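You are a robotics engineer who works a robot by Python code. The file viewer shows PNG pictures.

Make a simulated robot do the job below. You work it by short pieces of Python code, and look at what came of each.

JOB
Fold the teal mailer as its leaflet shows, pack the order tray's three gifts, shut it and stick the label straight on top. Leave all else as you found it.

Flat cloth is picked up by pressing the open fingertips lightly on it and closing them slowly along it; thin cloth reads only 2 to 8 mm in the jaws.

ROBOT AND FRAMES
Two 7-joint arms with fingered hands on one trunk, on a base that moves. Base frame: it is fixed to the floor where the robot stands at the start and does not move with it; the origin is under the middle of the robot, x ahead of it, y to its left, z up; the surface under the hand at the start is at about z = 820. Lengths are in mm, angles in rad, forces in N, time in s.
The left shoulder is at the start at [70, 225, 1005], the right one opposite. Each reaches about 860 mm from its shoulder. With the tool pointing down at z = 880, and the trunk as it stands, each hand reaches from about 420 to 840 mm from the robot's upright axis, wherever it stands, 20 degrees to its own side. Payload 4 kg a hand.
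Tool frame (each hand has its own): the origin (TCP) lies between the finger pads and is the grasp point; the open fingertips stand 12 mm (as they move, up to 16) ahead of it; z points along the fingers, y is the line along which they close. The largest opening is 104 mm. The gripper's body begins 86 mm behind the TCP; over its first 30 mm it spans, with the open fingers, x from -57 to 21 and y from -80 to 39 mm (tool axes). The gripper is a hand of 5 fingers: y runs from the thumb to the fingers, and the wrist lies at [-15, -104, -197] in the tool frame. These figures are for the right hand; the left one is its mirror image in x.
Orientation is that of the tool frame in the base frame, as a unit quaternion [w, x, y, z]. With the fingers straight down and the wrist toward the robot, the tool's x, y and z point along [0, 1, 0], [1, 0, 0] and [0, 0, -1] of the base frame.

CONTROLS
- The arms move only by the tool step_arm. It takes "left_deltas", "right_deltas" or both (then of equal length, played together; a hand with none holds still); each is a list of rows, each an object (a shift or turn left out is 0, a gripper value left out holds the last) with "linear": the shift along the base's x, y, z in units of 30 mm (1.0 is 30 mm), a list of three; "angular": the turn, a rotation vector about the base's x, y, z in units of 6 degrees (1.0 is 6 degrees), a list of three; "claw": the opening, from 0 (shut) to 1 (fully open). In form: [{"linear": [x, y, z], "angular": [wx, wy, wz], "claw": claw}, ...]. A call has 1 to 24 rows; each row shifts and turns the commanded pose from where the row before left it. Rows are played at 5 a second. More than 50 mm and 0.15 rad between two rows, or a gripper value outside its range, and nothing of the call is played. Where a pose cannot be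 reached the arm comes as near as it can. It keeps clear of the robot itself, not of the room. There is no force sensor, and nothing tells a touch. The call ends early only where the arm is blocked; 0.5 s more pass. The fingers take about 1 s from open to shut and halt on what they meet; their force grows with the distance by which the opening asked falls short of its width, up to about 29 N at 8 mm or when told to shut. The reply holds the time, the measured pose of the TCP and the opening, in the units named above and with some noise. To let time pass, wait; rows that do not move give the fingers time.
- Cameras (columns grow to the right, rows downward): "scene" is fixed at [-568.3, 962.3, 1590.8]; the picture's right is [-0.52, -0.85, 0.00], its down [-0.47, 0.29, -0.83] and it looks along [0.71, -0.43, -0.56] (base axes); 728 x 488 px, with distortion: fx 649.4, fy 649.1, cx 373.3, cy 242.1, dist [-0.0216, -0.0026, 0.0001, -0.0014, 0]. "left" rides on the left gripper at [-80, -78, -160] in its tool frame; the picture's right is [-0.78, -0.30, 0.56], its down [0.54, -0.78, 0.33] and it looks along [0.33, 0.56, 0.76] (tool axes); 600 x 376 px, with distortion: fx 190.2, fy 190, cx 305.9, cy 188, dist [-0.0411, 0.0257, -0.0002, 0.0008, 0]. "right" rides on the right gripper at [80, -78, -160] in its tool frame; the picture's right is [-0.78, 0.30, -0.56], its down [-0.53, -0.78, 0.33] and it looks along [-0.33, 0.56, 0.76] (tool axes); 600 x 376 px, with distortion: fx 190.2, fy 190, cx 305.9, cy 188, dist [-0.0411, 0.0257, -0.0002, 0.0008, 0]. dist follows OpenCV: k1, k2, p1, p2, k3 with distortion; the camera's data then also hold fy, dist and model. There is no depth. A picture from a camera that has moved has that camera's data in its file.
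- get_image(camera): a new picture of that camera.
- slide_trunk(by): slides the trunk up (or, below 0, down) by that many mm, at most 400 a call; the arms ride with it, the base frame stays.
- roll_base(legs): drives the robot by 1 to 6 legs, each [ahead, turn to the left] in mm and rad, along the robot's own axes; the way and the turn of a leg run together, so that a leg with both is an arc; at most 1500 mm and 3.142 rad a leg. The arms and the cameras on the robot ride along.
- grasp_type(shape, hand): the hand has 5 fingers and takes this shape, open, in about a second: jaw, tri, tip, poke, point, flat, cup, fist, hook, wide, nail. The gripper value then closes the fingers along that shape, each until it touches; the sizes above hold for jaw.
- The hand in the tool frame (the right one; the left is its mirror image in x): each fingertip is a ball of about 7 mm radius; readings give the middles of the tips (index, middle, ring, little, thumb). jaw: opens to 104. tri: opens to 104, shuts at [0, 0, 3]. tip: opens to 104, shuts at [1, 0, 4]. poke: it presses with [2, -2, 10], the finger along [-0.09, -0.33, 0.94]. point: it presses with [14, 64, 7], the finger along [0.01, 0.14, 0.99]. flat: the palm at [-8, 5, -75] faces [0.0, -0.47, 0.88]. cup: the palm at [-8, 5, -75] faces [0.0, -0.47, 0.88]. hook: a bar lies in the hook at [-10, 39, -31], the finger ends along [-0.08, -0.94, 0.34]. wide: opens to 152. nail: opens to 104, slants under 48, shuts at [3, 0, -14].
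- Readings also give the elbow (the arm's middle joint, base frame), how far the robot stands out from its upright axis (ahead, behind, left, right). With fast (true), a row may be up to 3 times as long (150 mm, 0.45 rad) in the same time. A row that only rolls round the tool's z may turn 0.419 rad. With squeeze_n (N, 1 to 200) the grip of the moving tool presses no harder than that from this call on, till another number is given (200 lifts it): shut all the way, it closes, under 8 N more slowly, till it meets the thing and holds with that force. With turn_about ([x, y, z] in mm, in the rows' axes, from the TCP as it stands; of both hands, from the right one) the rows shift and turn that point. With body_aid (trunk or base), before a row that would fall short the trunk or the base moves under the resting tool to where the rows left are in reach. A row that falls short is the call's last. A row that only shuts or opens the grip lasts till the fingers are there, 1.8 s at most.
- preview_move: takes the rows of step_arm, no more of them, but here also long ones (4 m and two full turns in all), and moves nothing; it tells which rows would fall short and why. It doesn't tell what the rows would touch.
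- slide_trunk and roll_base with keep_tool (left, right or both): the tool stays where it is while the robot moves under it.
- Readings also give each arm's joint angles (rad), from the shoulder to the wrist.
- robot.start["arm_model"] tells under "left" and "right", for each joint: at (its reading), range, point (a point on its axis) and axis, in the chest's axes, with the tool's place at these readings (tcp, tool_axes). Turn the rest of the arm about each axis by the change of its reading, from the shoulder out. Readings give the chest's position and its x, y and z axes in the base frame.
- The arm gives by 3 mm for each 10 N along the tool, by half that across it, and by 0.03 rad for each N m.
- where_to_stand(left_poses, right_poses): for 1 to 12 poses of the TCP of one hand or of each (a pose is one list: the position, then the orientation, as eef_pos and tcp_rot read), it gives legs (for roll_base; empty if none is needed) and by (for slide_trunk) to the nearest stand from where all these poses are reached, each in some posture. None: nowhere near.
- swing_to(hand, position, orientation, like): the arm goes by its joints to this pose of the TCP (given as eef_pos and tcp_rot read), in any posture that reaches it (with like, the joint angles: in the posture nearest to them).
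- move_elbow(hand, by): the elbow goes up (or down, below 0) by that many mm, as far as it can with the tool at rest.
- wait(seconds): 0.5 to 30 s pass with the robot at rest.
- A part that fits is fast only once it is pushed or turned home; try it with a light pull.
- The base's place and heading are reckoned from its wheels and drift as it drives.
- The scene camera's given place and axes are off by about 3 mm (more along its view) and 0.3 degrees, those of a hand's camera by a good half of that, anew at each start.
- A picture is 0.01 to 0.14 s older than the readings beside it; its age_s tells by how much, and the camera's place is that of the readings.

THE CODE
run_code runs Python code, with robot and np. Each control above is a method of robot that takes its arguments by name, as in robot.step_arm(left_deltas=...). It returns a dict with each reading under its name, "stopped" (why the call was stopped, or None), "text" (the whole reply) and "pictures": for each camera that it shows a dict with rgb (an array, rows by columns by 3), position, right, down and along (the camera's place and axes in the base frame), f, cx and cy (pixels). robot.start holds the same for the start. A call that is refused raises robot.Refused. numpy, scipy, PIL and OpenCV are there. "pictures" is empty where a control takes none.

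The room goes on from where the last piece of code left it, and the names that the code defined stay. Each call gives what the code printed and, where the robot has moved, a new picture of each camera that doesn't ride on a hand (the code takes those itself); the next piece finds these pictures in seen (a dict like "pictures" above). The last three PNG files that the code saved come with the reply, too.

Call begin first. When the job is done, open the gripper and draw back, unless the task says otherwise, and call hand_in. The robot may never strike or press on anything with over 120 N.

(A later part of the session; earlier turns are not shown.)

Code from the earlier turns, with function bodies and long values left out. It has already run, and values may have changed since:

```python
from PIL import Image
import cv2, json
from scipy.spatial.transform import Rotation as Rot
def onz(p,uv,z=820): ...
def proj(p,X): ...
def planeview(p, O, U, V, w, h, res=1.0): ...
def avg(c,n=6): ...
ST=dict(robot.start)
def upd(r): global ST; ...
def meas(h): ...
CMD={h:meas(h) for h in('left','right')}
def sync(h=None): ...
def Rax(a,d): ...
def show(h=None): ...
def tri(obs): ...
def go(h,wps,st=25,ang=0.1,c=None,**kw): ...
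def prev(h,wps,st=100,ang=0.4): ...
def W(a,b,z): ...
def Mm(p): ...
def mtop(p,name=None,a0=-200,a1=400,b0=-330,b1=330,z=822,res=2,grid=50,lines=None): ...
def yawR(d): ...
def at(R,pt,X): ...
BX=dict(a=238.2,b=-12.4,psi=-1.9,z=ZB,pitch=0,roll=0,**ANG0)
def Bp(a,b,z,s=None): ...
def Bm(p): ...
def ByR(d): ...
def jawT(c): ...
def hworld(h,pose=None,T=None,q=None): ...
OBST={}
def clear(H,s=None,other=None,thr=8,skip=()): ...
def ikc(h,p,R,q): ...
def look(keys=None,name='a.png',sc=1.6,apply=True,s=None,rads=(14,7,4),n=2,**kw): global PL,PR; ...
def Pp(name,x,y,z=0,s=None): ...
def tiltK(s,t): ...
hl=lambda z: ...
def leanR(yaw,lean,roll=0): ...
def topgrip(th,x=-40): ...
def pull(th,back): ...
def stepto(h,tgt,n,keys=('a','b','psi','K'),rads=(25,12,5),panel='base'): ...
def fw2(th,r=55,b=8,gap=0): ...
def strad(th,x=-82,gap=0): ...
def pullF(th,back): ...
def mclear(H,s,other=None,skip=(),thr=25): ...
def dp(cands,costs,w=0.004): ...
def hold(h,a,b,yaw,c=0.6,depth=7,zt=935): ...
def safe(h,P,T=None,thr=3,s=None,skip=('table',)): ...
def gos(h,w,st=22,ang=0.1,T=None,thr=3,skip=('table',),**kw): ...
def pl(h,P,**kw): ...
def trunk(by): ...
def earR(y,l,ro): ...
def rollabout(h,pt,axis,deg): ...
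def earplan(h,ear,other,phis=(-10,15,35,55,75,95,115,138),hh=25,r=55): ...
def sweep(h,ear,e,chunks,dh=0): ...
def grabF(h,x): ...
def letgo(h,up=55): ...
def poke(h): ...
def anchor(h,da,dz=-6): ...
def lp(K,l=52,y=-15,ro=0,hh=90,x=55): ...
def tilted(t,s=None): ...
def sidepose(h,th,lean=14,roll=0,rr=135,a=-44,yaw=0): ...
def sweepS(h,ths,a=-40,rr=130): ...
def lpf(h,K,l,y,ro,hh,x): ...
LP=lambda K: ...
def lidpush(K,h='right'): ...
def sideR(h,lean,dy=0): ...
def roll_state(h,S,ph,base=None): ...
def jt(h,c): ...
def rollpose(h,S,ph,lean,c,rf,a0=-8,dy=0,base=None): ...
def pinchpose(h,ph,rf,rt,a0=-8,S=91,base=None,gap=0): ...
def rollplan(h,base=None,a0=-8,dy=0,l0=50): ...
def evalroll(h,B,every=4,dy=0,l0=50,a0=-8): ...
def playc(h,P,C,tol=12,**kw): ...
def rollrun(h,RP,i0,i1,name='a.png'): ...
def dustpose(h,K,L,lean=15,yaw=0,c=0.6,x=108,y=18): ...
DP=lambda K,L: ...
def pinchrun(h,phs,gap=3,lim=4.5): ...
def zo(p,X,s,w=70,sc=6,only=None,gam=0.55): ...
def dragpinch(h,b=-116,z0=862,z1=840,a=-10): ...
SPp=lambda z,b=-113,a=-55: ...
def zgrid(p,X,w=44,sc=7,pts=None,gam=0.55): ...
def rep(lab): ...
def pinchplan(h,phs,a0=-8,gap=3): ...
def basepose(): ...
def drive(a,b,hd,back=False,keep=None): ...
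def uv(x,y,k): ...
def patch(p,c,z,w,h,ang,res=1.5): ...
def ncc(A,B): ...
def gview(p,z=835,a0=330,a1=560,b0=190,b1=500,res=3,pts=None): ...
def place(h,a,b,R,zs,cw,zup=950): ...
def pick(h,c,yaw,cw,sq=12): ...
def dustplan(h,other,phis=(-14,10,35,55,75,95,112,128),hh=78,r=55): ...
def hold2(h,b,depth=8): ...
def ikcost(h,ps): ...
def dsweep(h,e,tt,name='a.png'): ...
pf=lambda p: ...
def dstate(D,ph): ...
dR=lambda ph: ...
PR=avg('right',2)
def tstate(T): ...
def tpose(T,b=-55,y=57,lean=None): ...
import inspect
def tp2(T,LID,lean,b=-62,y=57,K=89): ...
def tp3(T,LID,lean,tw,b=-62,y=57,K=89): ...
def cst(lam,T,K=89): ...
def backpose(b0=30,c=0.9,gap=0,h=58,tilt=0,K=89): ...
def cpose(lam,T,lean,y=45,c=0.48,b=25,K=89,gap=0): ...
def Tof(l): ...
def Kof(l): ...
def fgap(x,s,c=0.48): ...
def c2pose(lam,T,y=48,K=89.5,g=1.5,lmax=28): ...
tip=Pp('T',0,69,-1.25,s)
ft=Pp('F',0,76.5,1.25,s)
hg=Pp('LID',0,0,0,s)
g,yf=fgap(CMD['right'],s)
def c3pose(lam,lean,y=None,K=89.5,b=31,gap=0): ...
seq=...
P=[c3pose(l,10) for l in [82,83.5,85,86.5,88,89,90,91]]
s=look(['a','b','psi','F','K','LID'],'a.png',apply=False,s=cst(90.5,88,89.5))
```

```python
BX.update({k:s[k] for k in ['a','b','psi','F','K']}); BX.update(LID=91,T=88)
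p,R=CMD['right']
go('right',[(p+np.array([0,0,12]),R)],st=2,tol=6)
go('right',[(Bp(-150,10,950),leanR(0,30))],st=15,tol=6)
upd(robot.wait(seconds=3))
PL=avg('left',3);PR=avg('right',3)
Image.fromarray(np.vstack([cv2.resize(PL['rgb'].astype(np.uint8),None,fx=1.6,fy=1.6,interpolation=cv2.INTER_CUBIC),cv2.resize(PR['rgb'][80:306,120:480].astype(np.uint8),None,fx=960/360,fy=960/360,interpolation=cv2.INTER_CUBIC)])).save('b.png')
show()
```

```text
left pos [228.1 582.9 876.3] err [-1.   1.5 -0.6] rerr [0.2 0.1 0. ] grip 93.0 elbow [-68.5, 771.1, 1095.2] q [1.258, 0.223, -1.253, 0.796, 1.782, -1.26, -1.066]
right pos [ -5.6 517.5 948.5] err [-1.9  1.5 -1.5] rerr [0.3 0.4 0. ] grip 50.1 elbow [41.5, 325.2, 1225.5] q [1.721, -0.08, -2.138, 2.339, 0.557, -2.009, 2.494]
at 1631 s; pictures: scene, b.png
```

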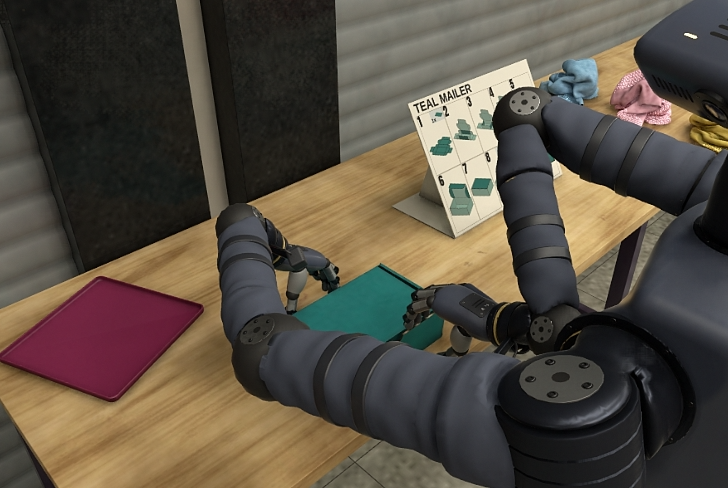

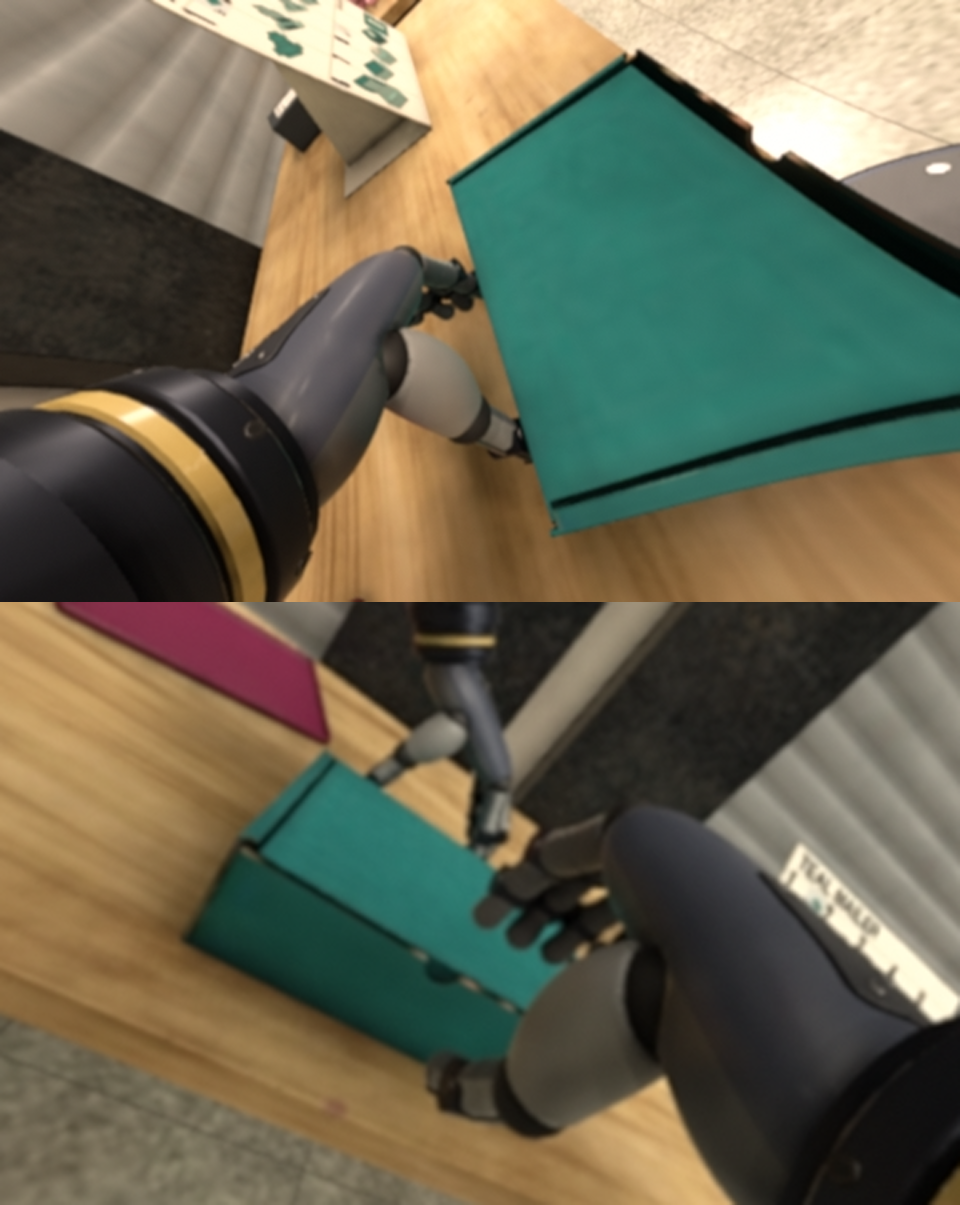

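```python
def fpose(F,gap=0,lean=26,b=32,h=66):
    X=Pp('F',0,h,-(8.25+gap),dict(BX,F=F))+(Bp(0,b,0)-Bp(0,0,0))
    return at(leanR(0,lean),jawT(0.48)[4],X)
x0=fpose(85.6,gap=8)
w=[(x0[0]+np.array([0,0,30]),x0[1]),x0]
print(prev('right',w+[fpose(90)])['text'][:30], np.round(Bm(x0[0])))
print(clear(hworld('right',fpose(90),jawT(0.48)),dict(BX,F=90),None,thr=12))
gos('right',w,st=15,T=jawT(0.48),thr=2)
go('right',[fpose(90.5,gap=-4)],st=2,tol=7)
upd(robot.wait(seconds=1)); show()
s=look(['a','b','psi','F','K'],'a.png',apply=False,s=dict(BX,F=90))
go('right',[fpose(86,gap=10)],st=4,tol=7)
upd(robot.wait(seconds=1))
s=look(['a','b','psi','F','K'],'b.png',apply=False,s=dict(s,F=88),draw=None) if False else look(['a','b','psi','F','K'],'b.png',apply=False,s=dict(s,F=88))
```

```text
every row is in reach
right fingertips at the last pose, as now bent (base frame): [[112.0, 570.0, 914.0], [115.0, 553.0, 914.0], [117.0, 537.0, 918.0], [117.0, 522.0, 929.0], [55.0, 552.0, 887.0]]
every row is in reach
right fi [-69.  32. 903.]
{'Tt-F': -1, 'Tt-T': 3, 'Mt-LID': 7, 'It-LID': 7, 'Tt-LID': 8, 'Rt-LID': 11}
left pos [228.4 583.1 876.3] err [-0.7  1.7 -0.6] rerr [0.1 0.2 0. ] grip 92.8 elbow [-65.6, 772.6, 1095.0] q [1.262, 0.223, -1.262, 0.792, 1.791, -1.258, -1.068]
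right pos [ 86.8 558.3 902.6] err [-1.4  0.3 -2.1] rerr [ 0.2 -0.2  0. ] grip 49.8 elbow [60.6, 273.0, 1181.2] q [1.573, 0.087, -2.096, 2.018, 0.361, -1.688, 2.18]
fit {'a': (131.3, 0.1), 'b': (44.1, 0.1), 'psi': (-0.8, 0.1), 'F': (89.9, 0.4), 'K': (90.1, 0.1)} n [160, 230] med 0.37
fit {'a': (129.7, 0.2), 'b': (44.0, 0.1), 'psi': (-0.4, 0.1), 'F': (90.3, 0.4), 'K': (89.7, 0.2)} n [167, 238] med 0.38
at 1638 s; pictures: scene, a.png, b.png
```

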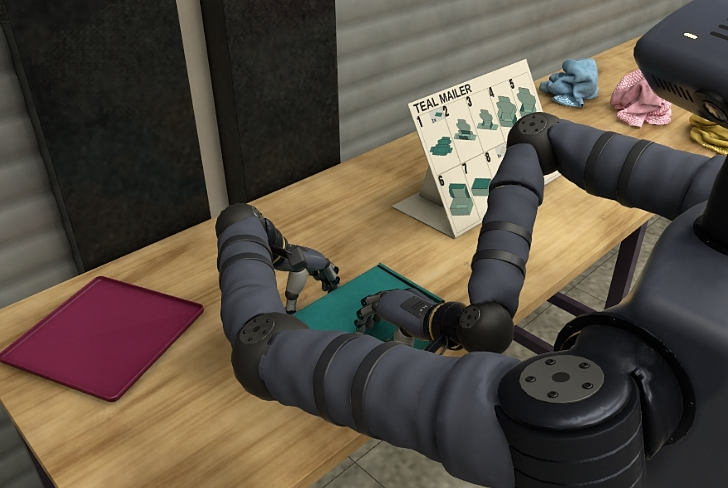

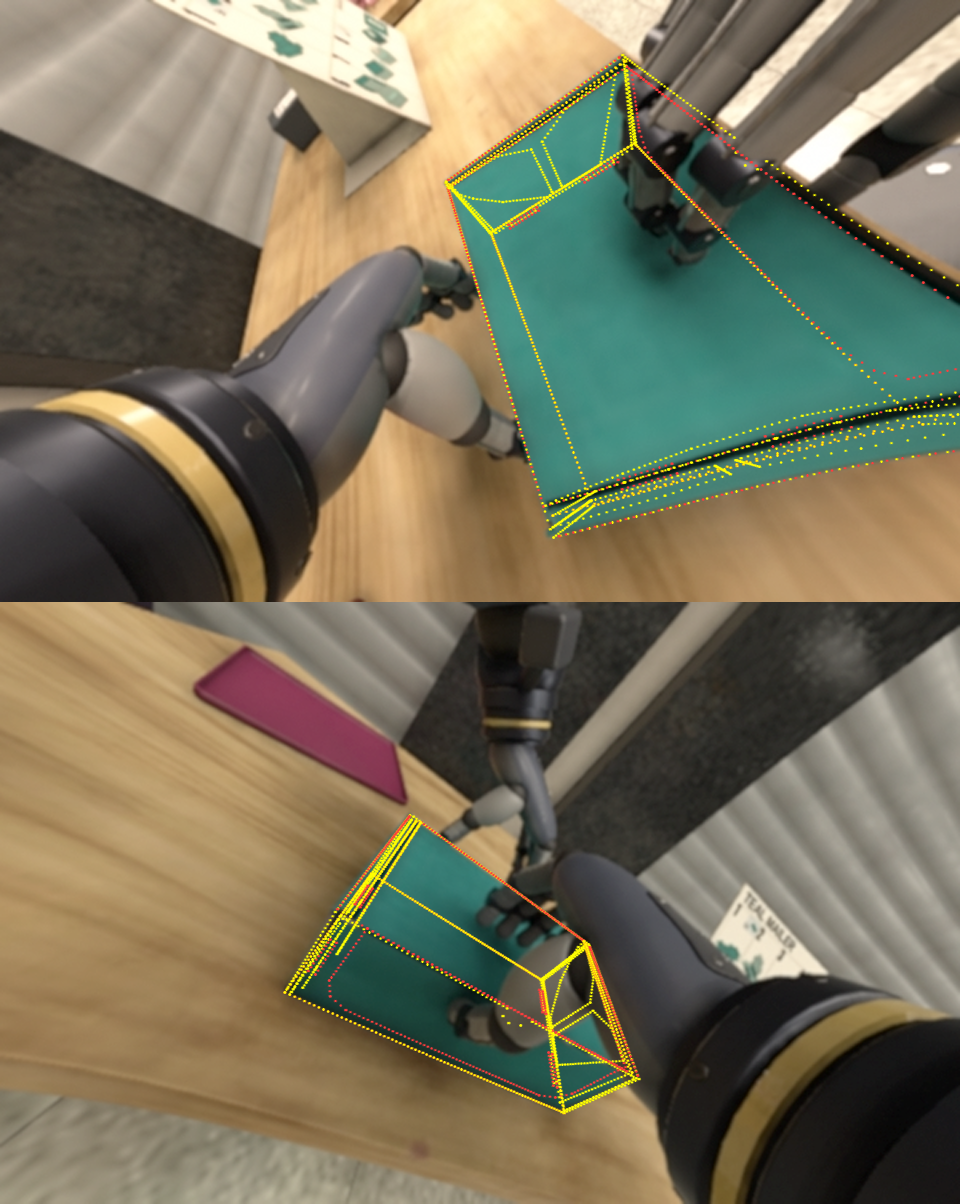

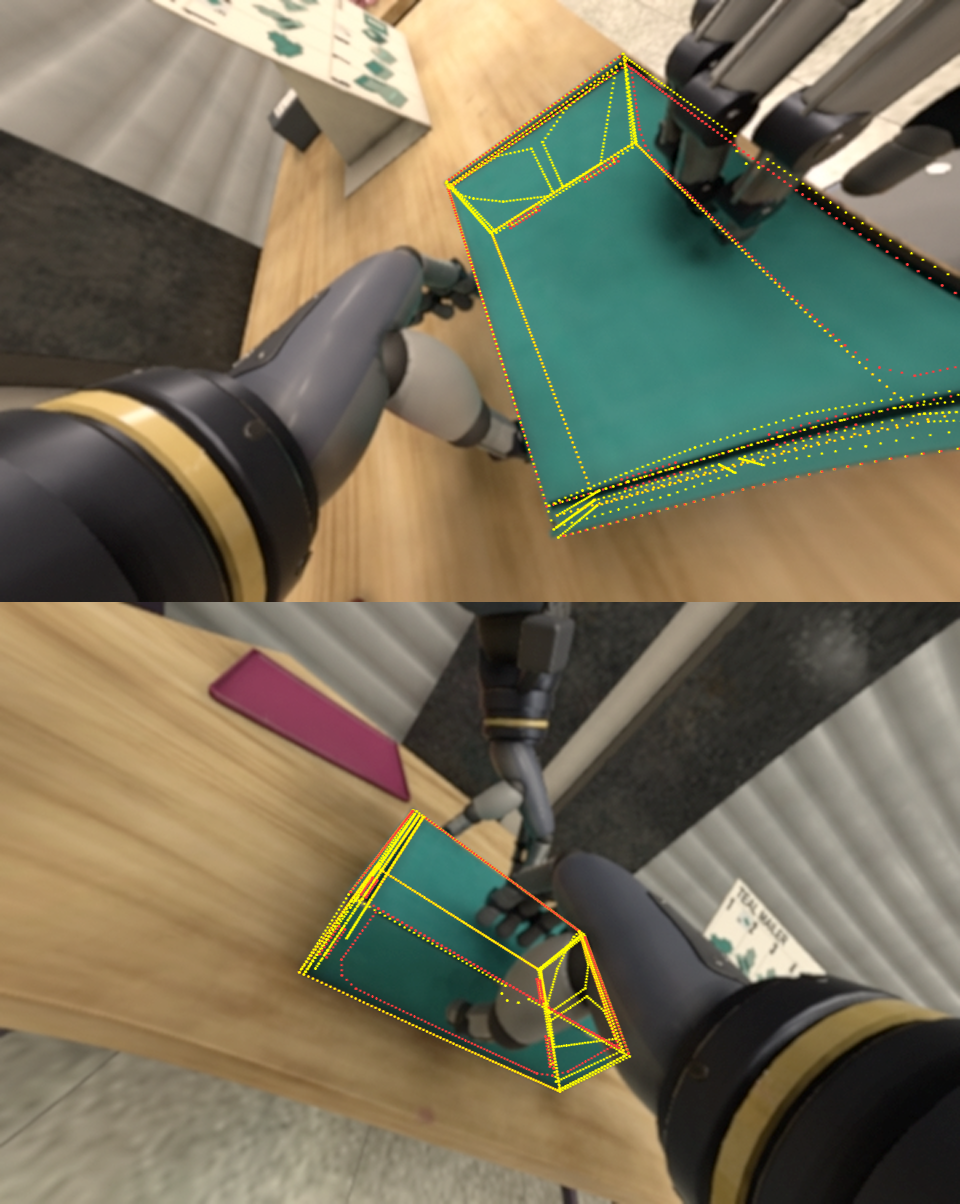

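```python
BX.update({k:s[k] for k in ['a','b','psi','F','K']})
p,R=CMD['right']; go('right',[(p+np.array([0,0,60]),R),(Bp(-50,-120,1010),leanR(10,15))],st=20,tol=8)
p,R=CMD['left']
gos('left',[(p+(Bp(12,0,0)-Bp(0,0,0)),R),(Bp(100,40,960),R),(Bp(20,200,1000),ByR(-60)),(Bp(-20,230,1000),ByR(-20))],st=20,T=jawT(0.9),thr=-2)
print(OBST)
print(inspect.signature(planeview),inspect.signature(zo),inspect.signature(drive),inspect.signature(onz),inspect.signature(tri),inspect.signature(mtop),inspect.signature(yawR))
w=[(W(100,-330,1010),yawR(20))]
print(prev('right',w)['text'][:30])
gos('right',w,T=jawT(0.48))
show()
PR=avg('right',4);PL=avg('left',3)
Image.fromarray(np.vstack([cv2.resize(PL['rgb'].astype(np.uint8),None,fx=1.6,fy=1.6,interpolation=cv2.INTER_CUBIC),cv2.resize(PR['rgb'].astype(np.uint8),None,fx=1.6,fy=1.6,interpolation=cv2.INTER_CUBIC)])).save('a.png')
```

```text
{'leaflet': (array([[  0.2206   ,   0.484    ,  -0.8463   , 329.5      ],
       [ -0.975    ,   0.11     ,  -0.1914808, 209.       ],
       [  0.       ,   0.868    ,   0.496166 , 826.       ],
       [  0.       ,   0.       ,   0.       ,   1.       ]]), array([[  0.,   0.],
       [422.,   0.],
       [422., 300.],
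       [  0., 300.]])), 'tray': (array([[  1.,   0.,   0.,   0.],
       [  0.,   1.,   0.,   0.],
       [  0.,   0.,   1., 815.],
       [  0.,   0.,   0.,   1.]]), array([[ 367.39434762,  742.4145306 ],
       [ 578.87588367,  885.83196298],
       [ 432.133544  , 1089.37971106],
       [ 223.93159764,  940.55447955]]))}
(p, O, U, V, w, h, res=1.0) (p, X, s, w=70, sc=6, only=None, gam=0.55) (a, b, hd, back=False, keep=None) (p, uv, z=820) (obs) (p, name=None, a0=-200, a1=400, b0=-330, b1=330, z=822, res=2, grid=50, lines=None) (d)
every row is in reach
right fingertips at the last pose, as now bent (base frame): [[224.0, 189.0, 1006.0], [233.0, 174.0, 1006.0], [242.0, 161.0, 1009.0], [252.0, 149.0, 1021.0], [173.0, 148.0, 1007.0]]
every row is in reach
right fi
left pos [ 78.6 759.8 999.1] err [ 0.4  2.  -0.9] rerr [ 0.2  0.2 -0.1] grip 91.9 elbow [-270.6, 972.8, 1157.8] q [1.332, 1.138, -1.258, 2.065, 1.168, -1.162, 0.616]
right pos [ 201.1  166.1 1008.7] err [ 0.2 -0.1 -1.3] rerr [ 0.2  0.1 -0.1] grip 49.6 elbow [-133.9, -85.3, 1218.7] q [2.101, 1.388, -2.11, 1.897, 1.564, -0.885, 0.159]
at 1649 s; pictures: scene, a.png
```

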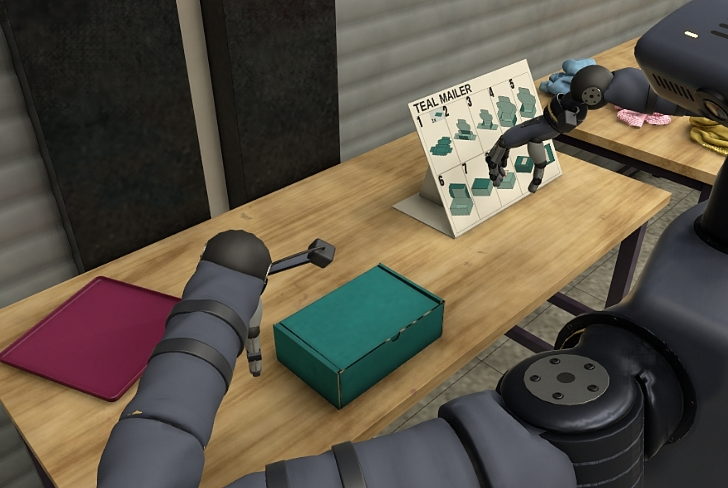

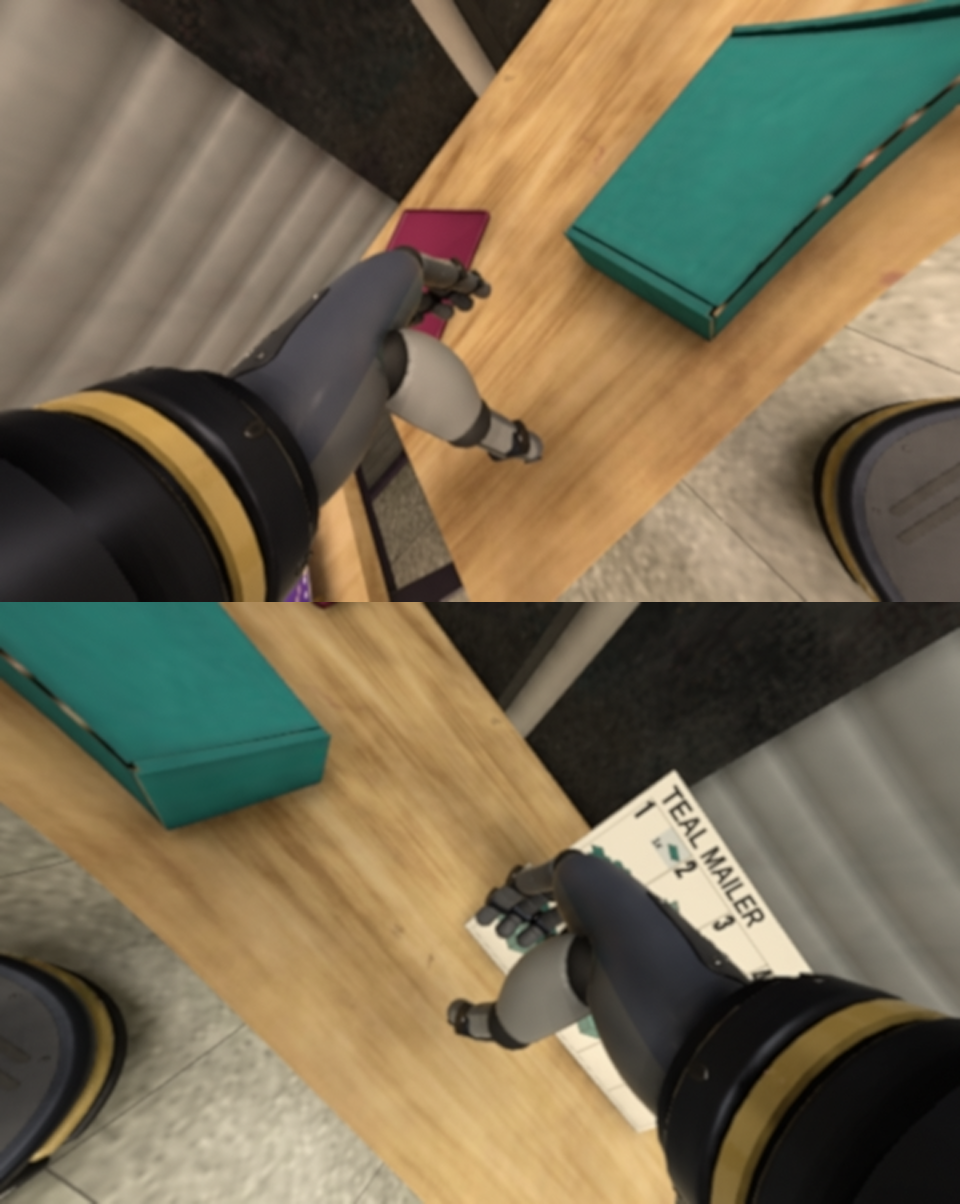

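```python
print(np.round(Mm(np.array([715,-130,860.])),0), basepose())
LF=OBST['leaflet'][0]
def LP(x,y,z=0): return LF[:3,:3]@np.array([x,y,z],float)+LF[:3,3]
print([np.round(Mm(LP(*k))) for k in [(0,0),(422,0),(422,300),(0,300),(300,60)]])
CR=np.array([80,-78,-160.])
def campose(h,C,R): 
    c=CR*(np.array([-1,1,1]) if h=='left' else 1); return (np.array(C)-R@c,R)
q=np.array(ST['right_joint angles'])
for C,yaw in [(W(130,-560,1100),-45),(W(130,-520,1080),-60),(W(150,-500,1070),-70),(W(120,-560,1060),-70)]:
    x=campose('right',C,yawR(yaw)); qq,e=ikc('right',x[0],x[1],q)
    print(np.round(Mm(x[0])),round(e,1),np.round(qq,2),clear(hworld('right',x,jawT(0.48),qq),None,None,thr=80))
```

```text
[ 536. -733.  860.] (-411, 46, np.float64(-0.9))
[array([ 235., -317.,  826.]), array([ 234., -739.,  826.]), array([ 383., -739., 1086.]), array([ 384., -317., 1086.]), array([ 264., -617.,  878.])]
[ 129. -672.  940.] 0.0 [ 1.72  1.28 -1.99  0.99  1.38 -0.81  0.65] {}
[ 100. -628.  920.] 0.0 [ 1.7   1.36 -1.97  1.31  1.04 -1.01  1.22] {}
[ 102. -601.  910.] 0.0 [ 1.67  1.31 -1.96  1.37  0.98 -1.15  1.49] {'Tt-table': 78, 'Mt-table': 78, 'It-table': 78}
[  72. -661.  900.] 0.0 [ 1.68  1.37 -2.01  1.25  1.04 -1.02  1.35] {'It-table': 68, 'Tt-table': 68, 'Mt-table': 68, 'Rt-table': 72, 'Mm-table': 77, 'Im-table': 77}
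at 1649 s; pictures: none, as the robot has not moved
```

```python
x=campose('right',W(135,-570,1065),yawR(-65))
w=[(W(80,-480,990),yawR(-20)),x]
print(prev('right',w)['text'][:30])
gos('right',w,T=jawT(0.48),thr=30)
PR=avg('right',6)
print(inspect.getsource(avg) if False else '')
def rect(p,f,x0,x1,y0,y1,res):
    xs=np.arange(x0,x1,1/res);ys=np.arange(y1,y0,-1/res)
    X,Y=np.meshgrid(xs,ys);Pw=f(X.ravel(),Y.ravel())
    uv=proj(p,Pw).reshape(X.shape+(2,)).astype(np.float32)
    return cv2.remap(np.clip(p['rgb'],0,255).astype(np.uint8),uv[...,0],uv[...,1],cv2.INTER_CUBIC)
LFf=lambda x,y:(np.c_[x,y,0*x]@LF[:3,:3].T+LF[:3,3])
Image.fromarray(rect(PR,LFf,140,440,-15,165,3.6)).save('b.png')
Image.fromarray(cv2.resize(PR['rgb'].astype(np.uint8),None,fx=1.6,fy=1.6,interpolation=cv2.INTER_CUBIC)).save('a.png')
```

```text
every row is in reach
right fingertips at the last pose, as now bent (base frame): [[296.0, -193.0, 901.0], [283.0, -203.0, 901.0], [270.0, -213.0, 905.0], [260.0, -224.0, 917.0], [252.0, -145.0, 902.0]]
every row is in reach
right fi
at 1653 s; pictures: scene, b.png, a.png
```

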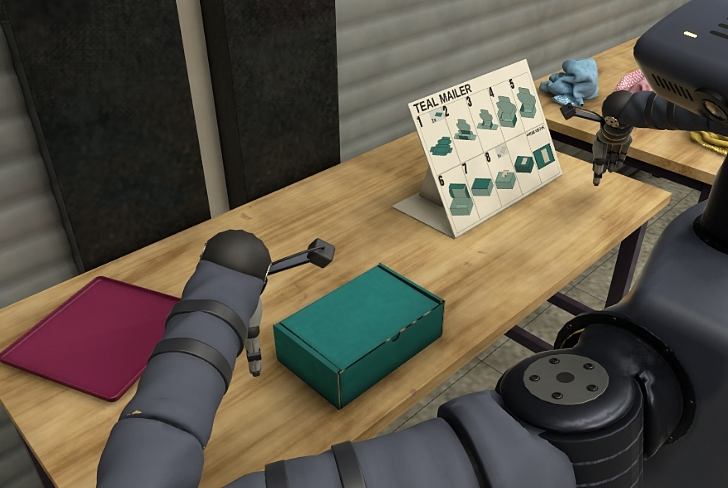

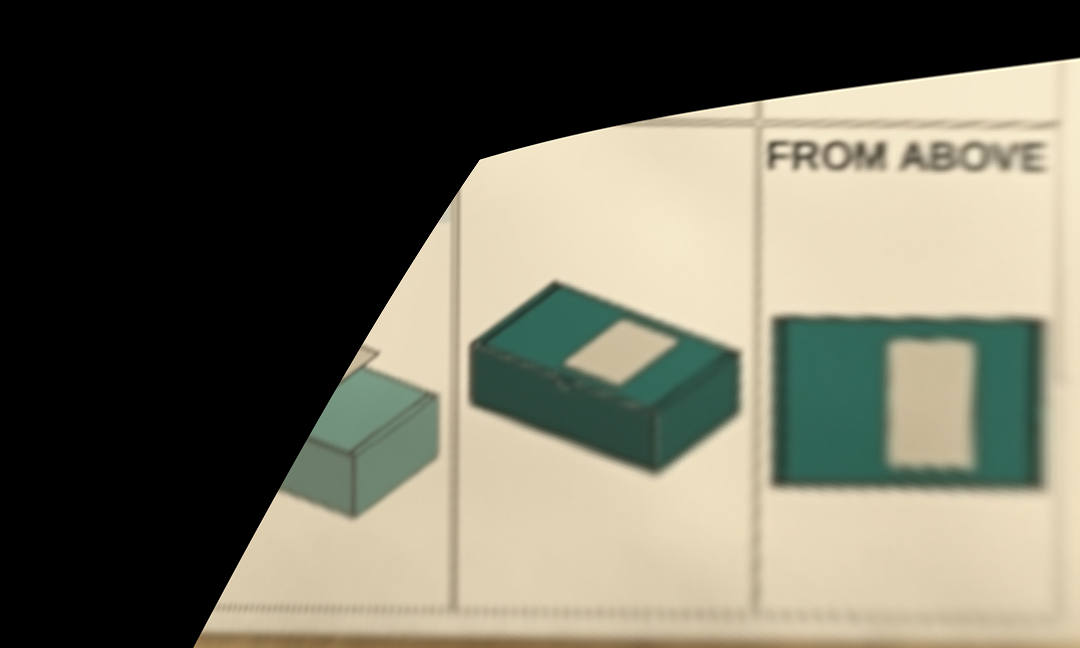

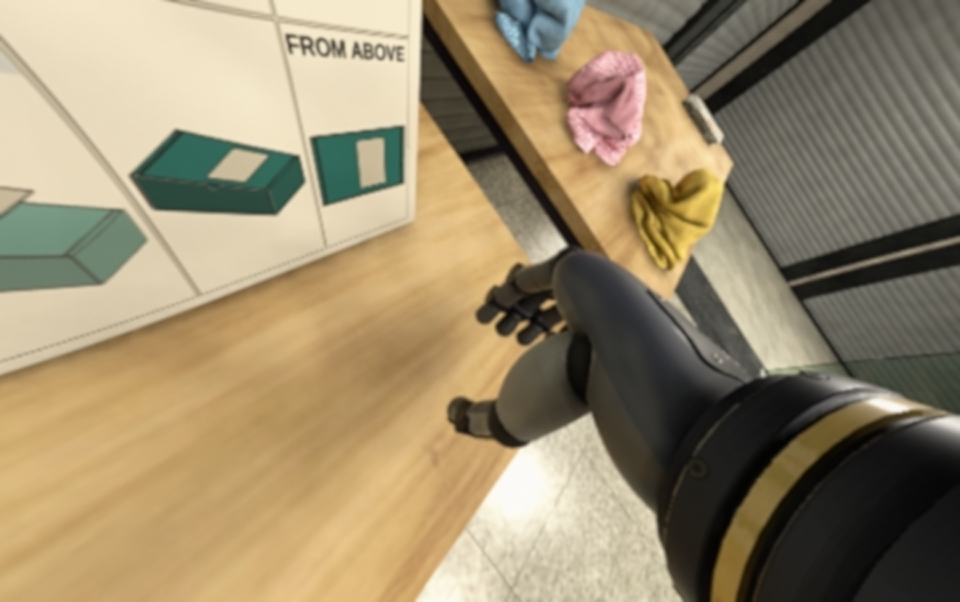

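```python
for uv in [(672,297),(733,165),(655,33),(520,447),(422,103),(425,5)]:
    print(uv,np.round(Mm(onz(PR,np.array(uv)/1.6,820))))
sc_=seen['scene']
for uv in [(671,196),(537,131),(716,176),(640,38),(534,79)]:
    print(uv,np.round(Mm(onz(sc_,np.array(uv,float),820))))
print({k:v for k,v in ST.items() if 'stand' in k or 'base' in k or 'chest' in k})
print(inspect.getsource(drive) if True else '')
```

```text
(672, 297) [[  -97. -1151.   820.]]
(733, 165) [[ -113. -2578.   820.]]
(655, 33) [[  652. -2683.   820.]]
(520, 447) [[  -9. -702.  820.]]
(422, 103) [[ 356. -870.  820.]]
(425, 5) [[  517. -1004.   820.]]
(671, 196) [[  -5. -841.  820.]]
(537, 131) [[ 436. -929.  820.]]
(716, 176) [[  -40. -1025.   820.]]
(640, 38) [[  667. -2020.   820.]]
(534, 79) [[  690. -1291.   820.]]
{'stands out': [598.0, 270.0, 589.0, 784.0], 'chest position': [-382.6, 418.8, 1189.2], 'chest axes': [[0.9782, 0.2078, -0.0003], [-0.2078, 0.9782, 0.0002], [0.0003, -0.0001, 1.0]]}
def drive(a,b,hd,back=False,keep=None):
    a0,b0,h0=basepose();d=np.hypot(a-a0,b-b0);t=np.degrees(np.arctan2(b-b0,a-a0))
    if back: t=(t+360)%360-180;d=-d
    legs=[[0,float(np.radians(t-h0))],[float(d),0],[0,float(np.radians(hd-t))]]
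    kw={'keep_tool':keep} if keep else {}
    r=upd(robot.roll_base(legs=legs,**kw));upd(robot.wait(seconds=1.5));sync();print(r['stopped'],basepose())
at 1653 s; pictures: none, as the robot has not moved
```

```python
w=[(W(70,-500,990),yawR(-20)),(W(70,-170,1000),yawR(15))]
print(prev('right',w)['text'][:30])
gos('right',w,T=jawT(0.48),thr=30)
gos('left',[(W(70,260,1000),yawR(-15))],T=jawT(0.9),thr=30)
trunk(130)
show()
drive(-380,-520,0)
show()
```

```text
every row is in reach
right fingertips at the last pose, as now bent (base frame): [[161.0, 336.0, 995.0], [169.0, 321.0, 995.0], [176.0, 307.0, 999.0], [185.0, 294.0, 1011.0], [106.0, 300.0, 996.0]]
every row is in reach
right fi
trunk None [-382.8, 419.5, 1315.7] [[-0.5, 3.2, 0.4], [-0.7, -0.8, -2.1]]
left pos [  39.8  737.9 1000.4] err [0. 0. 0.] rerr [0. 0. 0.] grip 91.9 elbow [-289.4, 968.8, 1243.7] q [1.058, 1.14, -1.396, 2.168, 0.71, -1.021, 0.953]
right pos [135.7 314.7 997.9] err [0. 0. 0.] rerr [0. 0. 0.] grip 49.6 elbow [-32.4, -23.8, 1312.8] q [1.602, 1.056, -2.035, 2.145, 0.689, -0.852, 1.208]
None (-404, -521, np.float64(-0.9))
left pos [174.7 190.7 999.2] err [0. 0. 0.] rerr [0. 0. 0.] grip 91.9 elbow [-151.4, 422.1, 1239.2] q [1.056, 1.138, -1.393, 2.173, 0.709, -1.031, 0.963]
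right pos [ 271.8 -229.   997.8] err [0. 0. 0.] rerr [0. 0. 0.] grip 49.6 elbow [102.1, -568.0, 1311.9] q [1.602, 1.059, -2.032, 2.145, 0.693, -0.846, 1.196]
at 1676 s; pictures: scene
```

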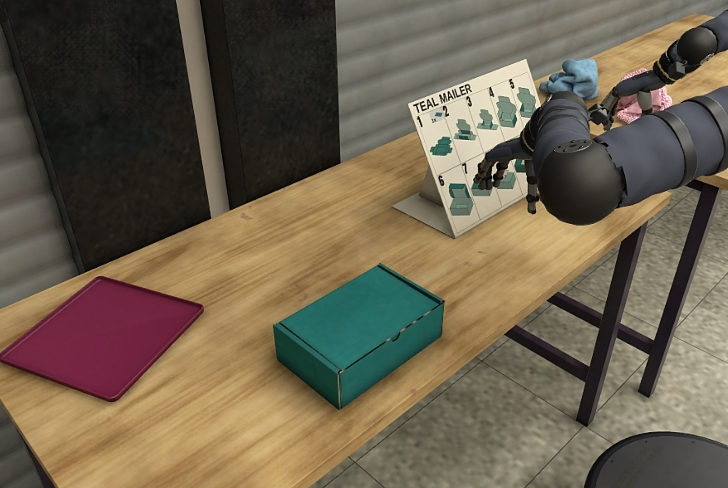

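```python
x=(W(310,-900,1030),yawR(0)@Rax([1,0,0],-15))
w=[(W(120,-850,1050),yawR(5)),x]
print(prev('right',w)['text'][:30])
gos('right',w,T=jawT(0.48),thr=40)
A1=avg('right',4); print(np.round(Mm(A1['position'])))
Image.fromarray(cv2.resize(A1['rgb'].astype(np.uint8),None,fx=2,fy=2,interpolation=cv2.INTER_CUBIC)).save('a.png')
show()
```

```text
every row is in reach
right fingertips at the last pose, as now bent (base frame): [[562.0, -331.0, 1035.0], [565.0, -347.0, 1035.0], [568.0, -363.0, 1039.0], [570.0, -378.0, 1051.0], [501.0, -350.0, 1019.0]]
every row is in reach
right fi
[ 194. -818. 1168.]
left pos [174.4 190.5 999.3] err [-0.3 -0.2  0.1] rerr [0. 0. 0.] grip 91.9 elbow [-149.8, 422.5, 1239.1] q [1.056, 1.14, -1.389, 2.175, 0.714, -1.035, 0.96]
right pos [ 530.6 -342.2 1032.1] err [-1.4  0.9  2.1] rerr [0.  0.  0.1] grip 49.6 elbow [131.4, -532.2, 1305.1] q [1.576, 0.911, -1.963, 1.299, 0.96, -0.417, 0.899]
at 1680 s; pictures: scene, a.png
```

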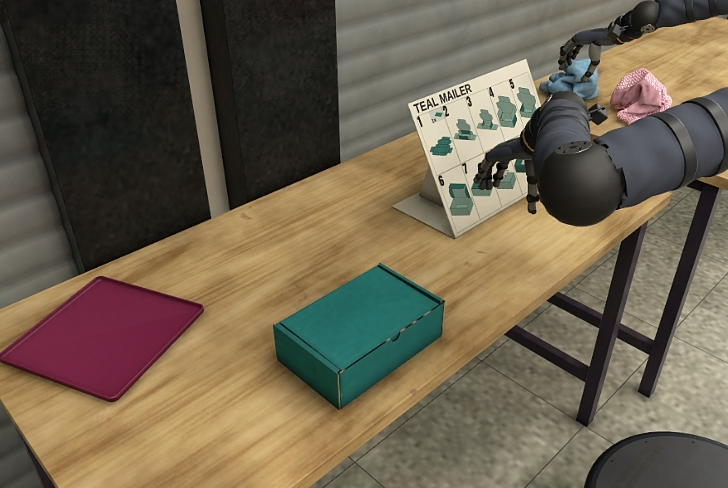

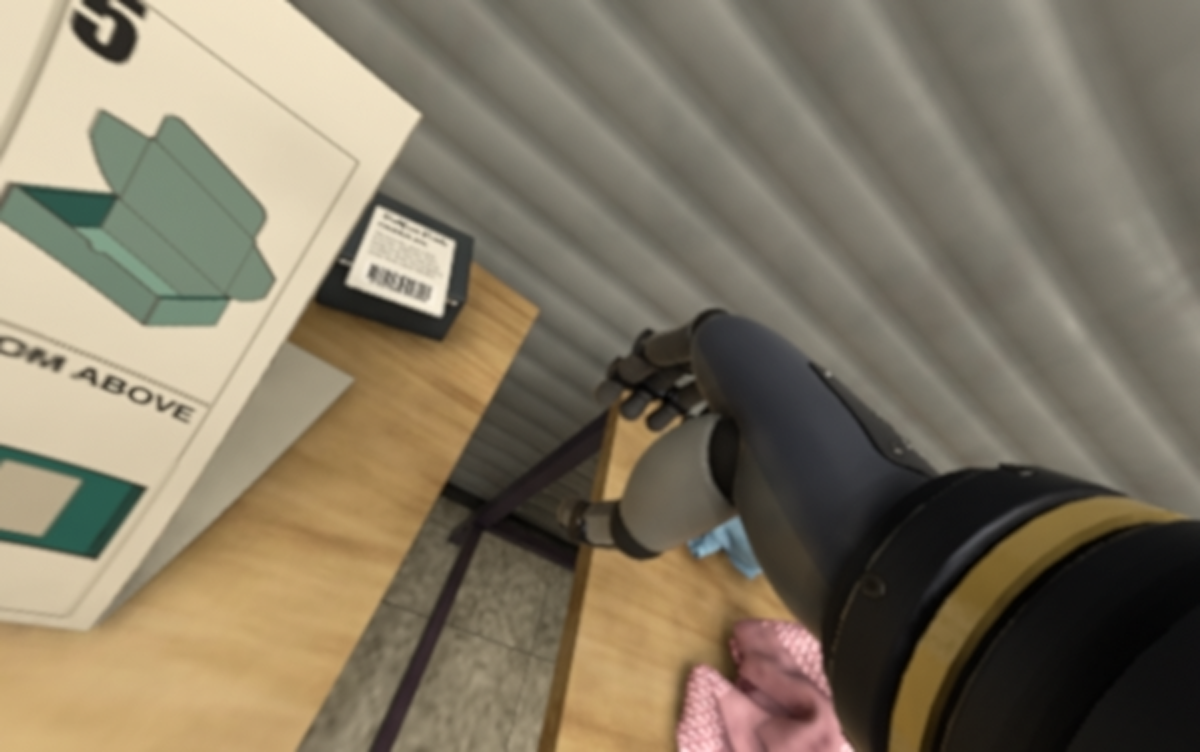

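```python
print('leaflet pred',proj(A1,np.array([LP(422,300),LP(422,0)]))*2,'seen (421,115),(90,630)')
print('table corner',np.round(Mm(onz(A1,np.array([541,312])/2,820.7))),np.round(Mm(onz(A1,np.array([300,750])/2,820.7))))
def rv(h,C,R,n=4):
    x=campose(h,C,R); print(np.round(Mm(x[0])),prev(h,[x])['text'][:30]); gos(h,[x],T=jawT(0.48),thr=30); return avg(h,n)
A2=rv('right',W(260,-810,1090),yawR(12)@Rax([1,0,0],-25))
Image.fromarray(cv2.resize(A2['rgb'].astype(np.uint8),None,fx=2,fy=2,interpolation=cv2.INTER_CUBIC)).save('a.png')
show()
```

```text
leaflet pred [[415.92712459  85.01887713]
 [114.19668613 579.2937617 ]] seen (421,115),(90,630)
table corner [[ 654. -872.  821.]] [[ 186. -866.  821.]]
every row is in reach
right fingertips at the last pose, as now bent (base frame): [[647.0, -263.0, 989.0], [654.0, -278.0, 989.0], [659.0, -293.0, 993.0], [663.0, -308.0, 1004.0], [596.0, -293.0, 963.0]]
[ 412. -859.  978.] every row is in reach
right fi
left pos [175.4 190.8 998.6] err [ 0.7  0.1 -0.6] rerr [0. 0. 0.] grip 91.9 elbow [-151.9, 422.0, 1240.0] q [1.056, 1.14, -1.391, 2.173, 0.709, -1.033, 0.962]
right pos [ 622.4 -280.5  978.1] err [0.  0.5 0.1] rerr [0.  0.2 0.2] grip 49.6 elbow [187.3, -375.8, 1253.5] q [1.429, 0.379, -2.585, 0.45, 0.984, 0.319, 1.398]
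at 1681 s; pictures: scene, a.png
```

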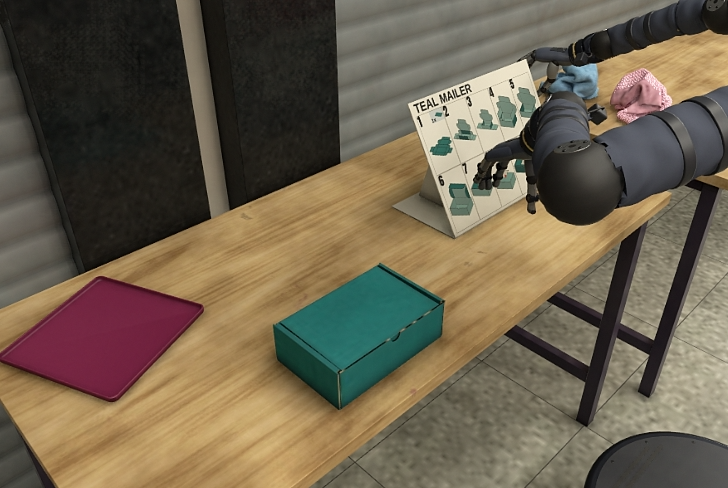

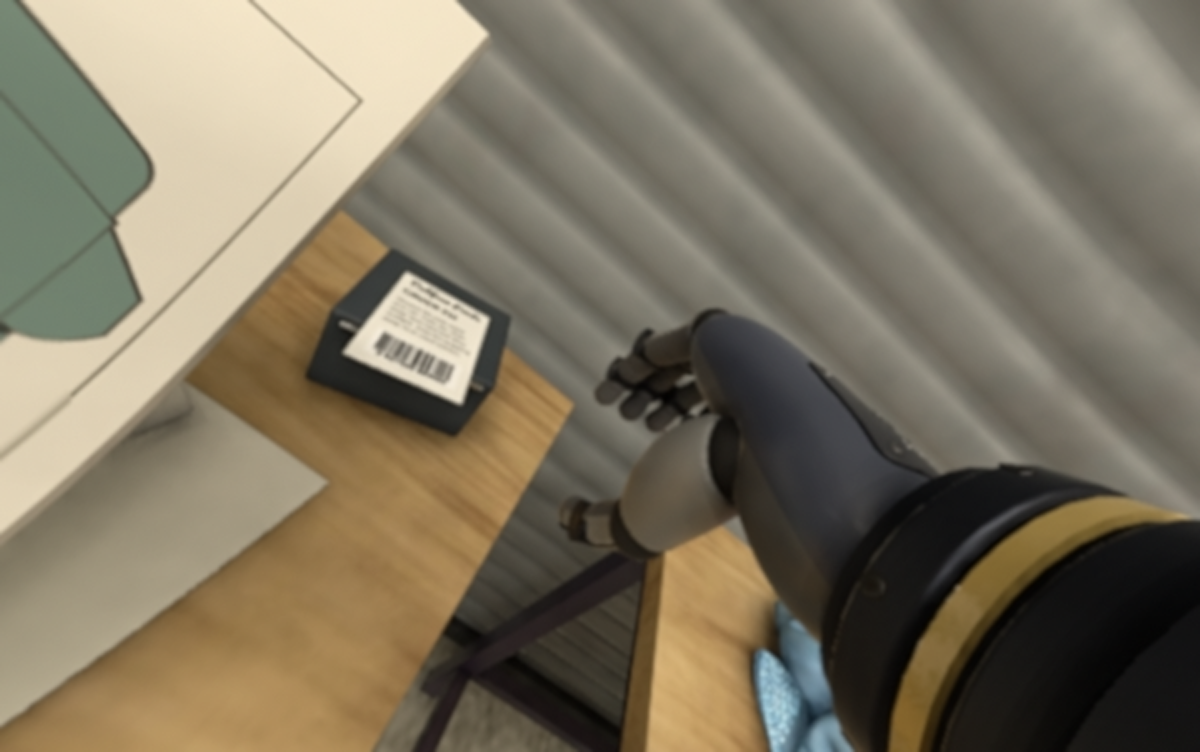

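```python
def T3(obs): 
    r=tri(obs); return r
print('leaflet TR',T3([(A1,np.array([421,115])/2),(A2,np.array([489,37])/2)]))
go('right',[(W(310,-900,1030),yawR(0)@Rax([1,0,0],-15)),(W(200,-900,1030),yawR(0)@Rax([1,0,0],-15))],tol=9)
show()
r=upd(robot.roll_base(legs=[[110,0]]));upd(robot.wait(seconds=1.5));sync();print(r['stopped'],basepose())
show()
```

```text
leaflet TR (array([ 553.95320783, -184.96879022, 1085.17774481]), [0.0, 0.0])
left pos [175.  191.  998.5] err [ 0.3  0.3 -0.7] rerr [0. 0. 0.] grip 91.9 elbow [-149.6, 423.9, 1240.1] q [1.07, 1.141, -1.403, 2.175, 0.714, -1.03, 0.965]
right pos [ 423.9 -369.8 1032.7] err [-0.8 -2.3  2.7] rerr [ 0.2 -0.1 -0.2] grip 49.6 elbow [61.5, -601.9, 1315.5] q [1.667, 1.22, -2.058, 1.778, 0.586, -0.538, 1.218]
None (-288, -519, np.float64(-0.6))
left pos [281.3 216.  999.3] err [0. 0. 0.] rerr [0. 0. 0.] grip 91.9 elbow [-44.8, 448.6, 1241.2] q [1.07, 1.143, -1.403, 2.175, 0.714, -1.03, 0.965]
right pos [ 532.4 -342.5 1030.3] err [0. 0. 0.] rerr [0. 0. 0.] grip 49.6 elbow [168.5, -576.7, 1315.1] q [1.667, 1.22, -2.059, 1.778, 0.59, -0.536, 1.216]
at 1687 s; pictures: scene
```

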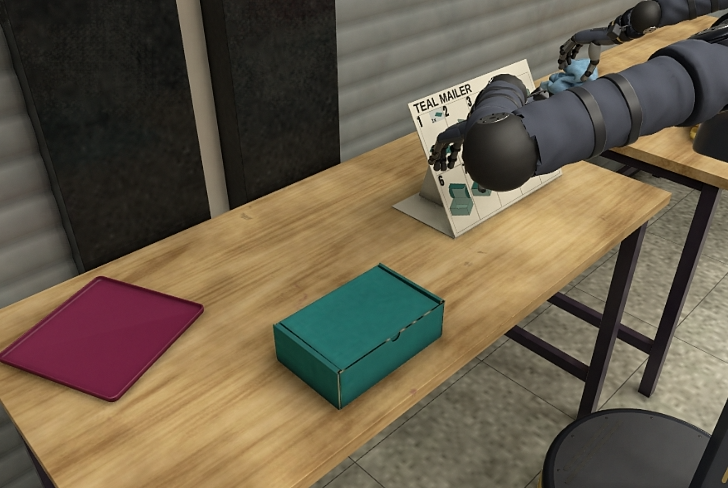

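```python
print(np.round(Mm(np.array([553.95,-184.97,1085.2]))))
trunk(-130)
x=(W(470,-900,1010),yawR(25)@Rax([1,0,0],-20))
print(prev('right',[x])['text'][:30]); gos('right',[x],T=jawT(0.48),thr=40)
A3=avg('right',4); print(np.round(Mm(A3['position'])));show()
x=(W(460,-900,930),yawR(35)@Rax([1,0,0],-45))
print(prev('right',[x])['text'][:30]); 
q,e=ikc('right',x[0],x[1],np.array(ST['right_joint angles']));print(np.round(q,2),e,clear(hworld('right',x,jawT(0.48),q),None,None,thr=100))
Image.fromarray(cv2.resize(A3['rgb'].astype(np.uint8),None,fx=2,fy=2,interpolation=cv2.INTER_CUBIC)).save('a.png')
```

```text
[ 366. -751. 1085.]
trunk None [-137.7, -102.8, 1183.0] [[0.4, 0.0, -0.4], [0.3, -2.0, 2.4]]
every row is in reach
right fingertips at the last pose, as now bent (base frame): [[709.0, -283.0, 1017.0], [719.0, -296.0, 1017.0], [728.0, -310.0, 1021.0], [735.0, -323.0, 1033.0], [664.0, -325.0, 995.0]]
every row is in reach
right fi
[ 321. -880. 1134.]
left pos [281.3 216.  999. ] err [-0.4 -0.1  0.1] rerr [0. 0. 0.] grip 91.9 elbow [-39.1, 452.2, 1158.6] q [1.335, 1.171, -1.262, 2.25, 1.079, -1.264, 0.86]
right pos [ 687.3 -307.7 1009.8] err [-0.7 -0.  -0.2] rerr [-0.1  0.2  0.3] grip 49.6 elbow [259.5, -477.9, 1175.3] q [1.527, 0.808, -1.58, 0.843, 2.168, -0.654, -0.728]
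every row is in reach
right fingertips at the last pose, as now bent (base frame): [[690.0, -286.0, 950.0], [703.0, -298.0, 950.0], [713.0, -311.0, 953.0], [719.0, -326.0, 963.0], [664.0, -325.0, 905.0]]
every row is in reach
right fi
[ 0.97  0.67 -0.66  0.59  2.41 -0.86 -1.62] 0.001448111997789167 {'Tt-table': 76, 'Tm-table': 78, 'Tp-table': 99}
at 1693 s; pictures: scene, a.png
```

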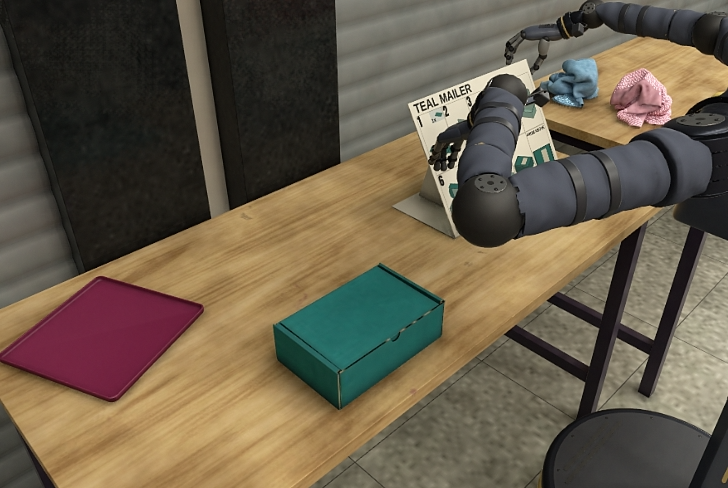

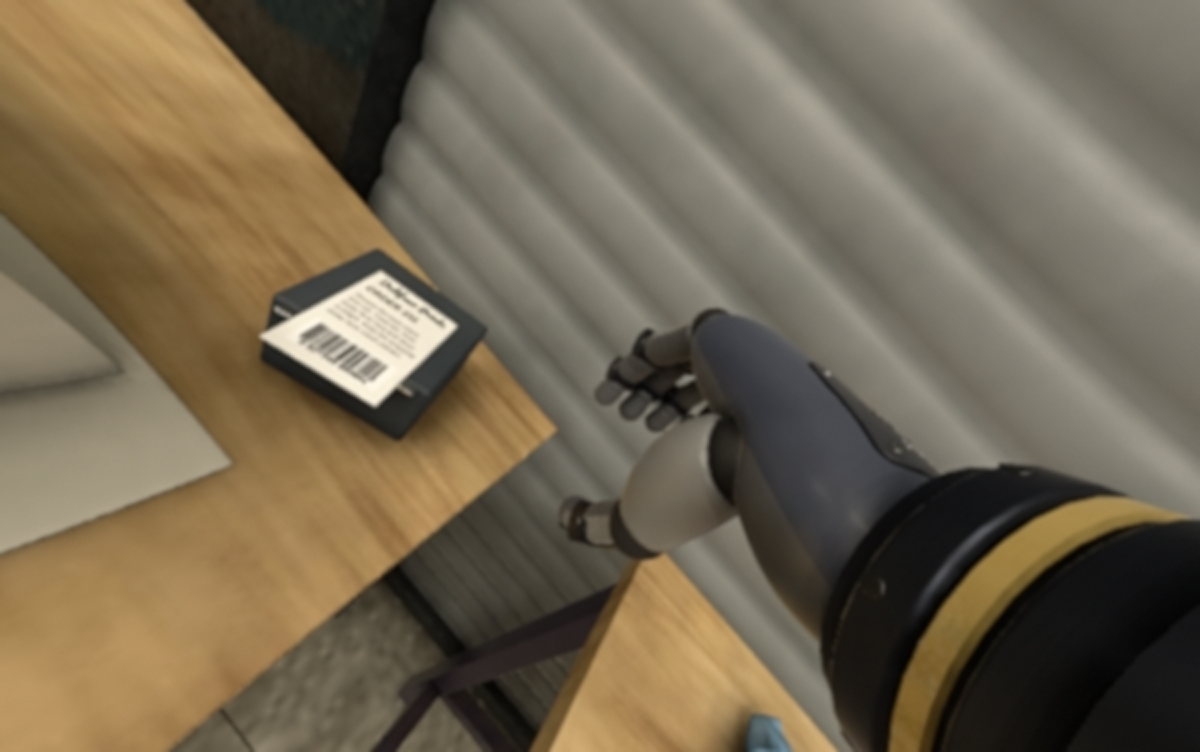

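```python
x=(W(450,-900,945),yawR(35)@Rax([1,0,0],-48))
gos('right',[x],T=jawT(0.48),thr=40)
A4=avg('right',4); print(np.round(Mm(A4['position'])));show()
Image.fromarray(cv2.resize(A4['rgb'].astype(np.uint8),None,fx=2,fy=2,interpolation=cv2.INTER_CUBIC)).save('a.png')
```

```text
[ 263. -931.  995.]
left pos [281.5 216.1 998.9] err [-0.2  0.   0. ] rerr [0. 0. 0.] grip 91.9 elbow [-39.2, 450.9, 1155.8] q [1.342, 1.171, -1.257, 2.25, 1.089, -1.271, 0.857]
right pos [ 665.8 -311.4  944.8] err [-2.7  0.7 -0.2] rerr [ 0.3 -0.1 -0. ] grip 49.6 elbow [222.2, -477.9, 1038.9] q [0.906, 0.754, -0.702, 0.759, 2.545, -0.792, -1.63]
at 1694 s; pictures: scene, a.png
```

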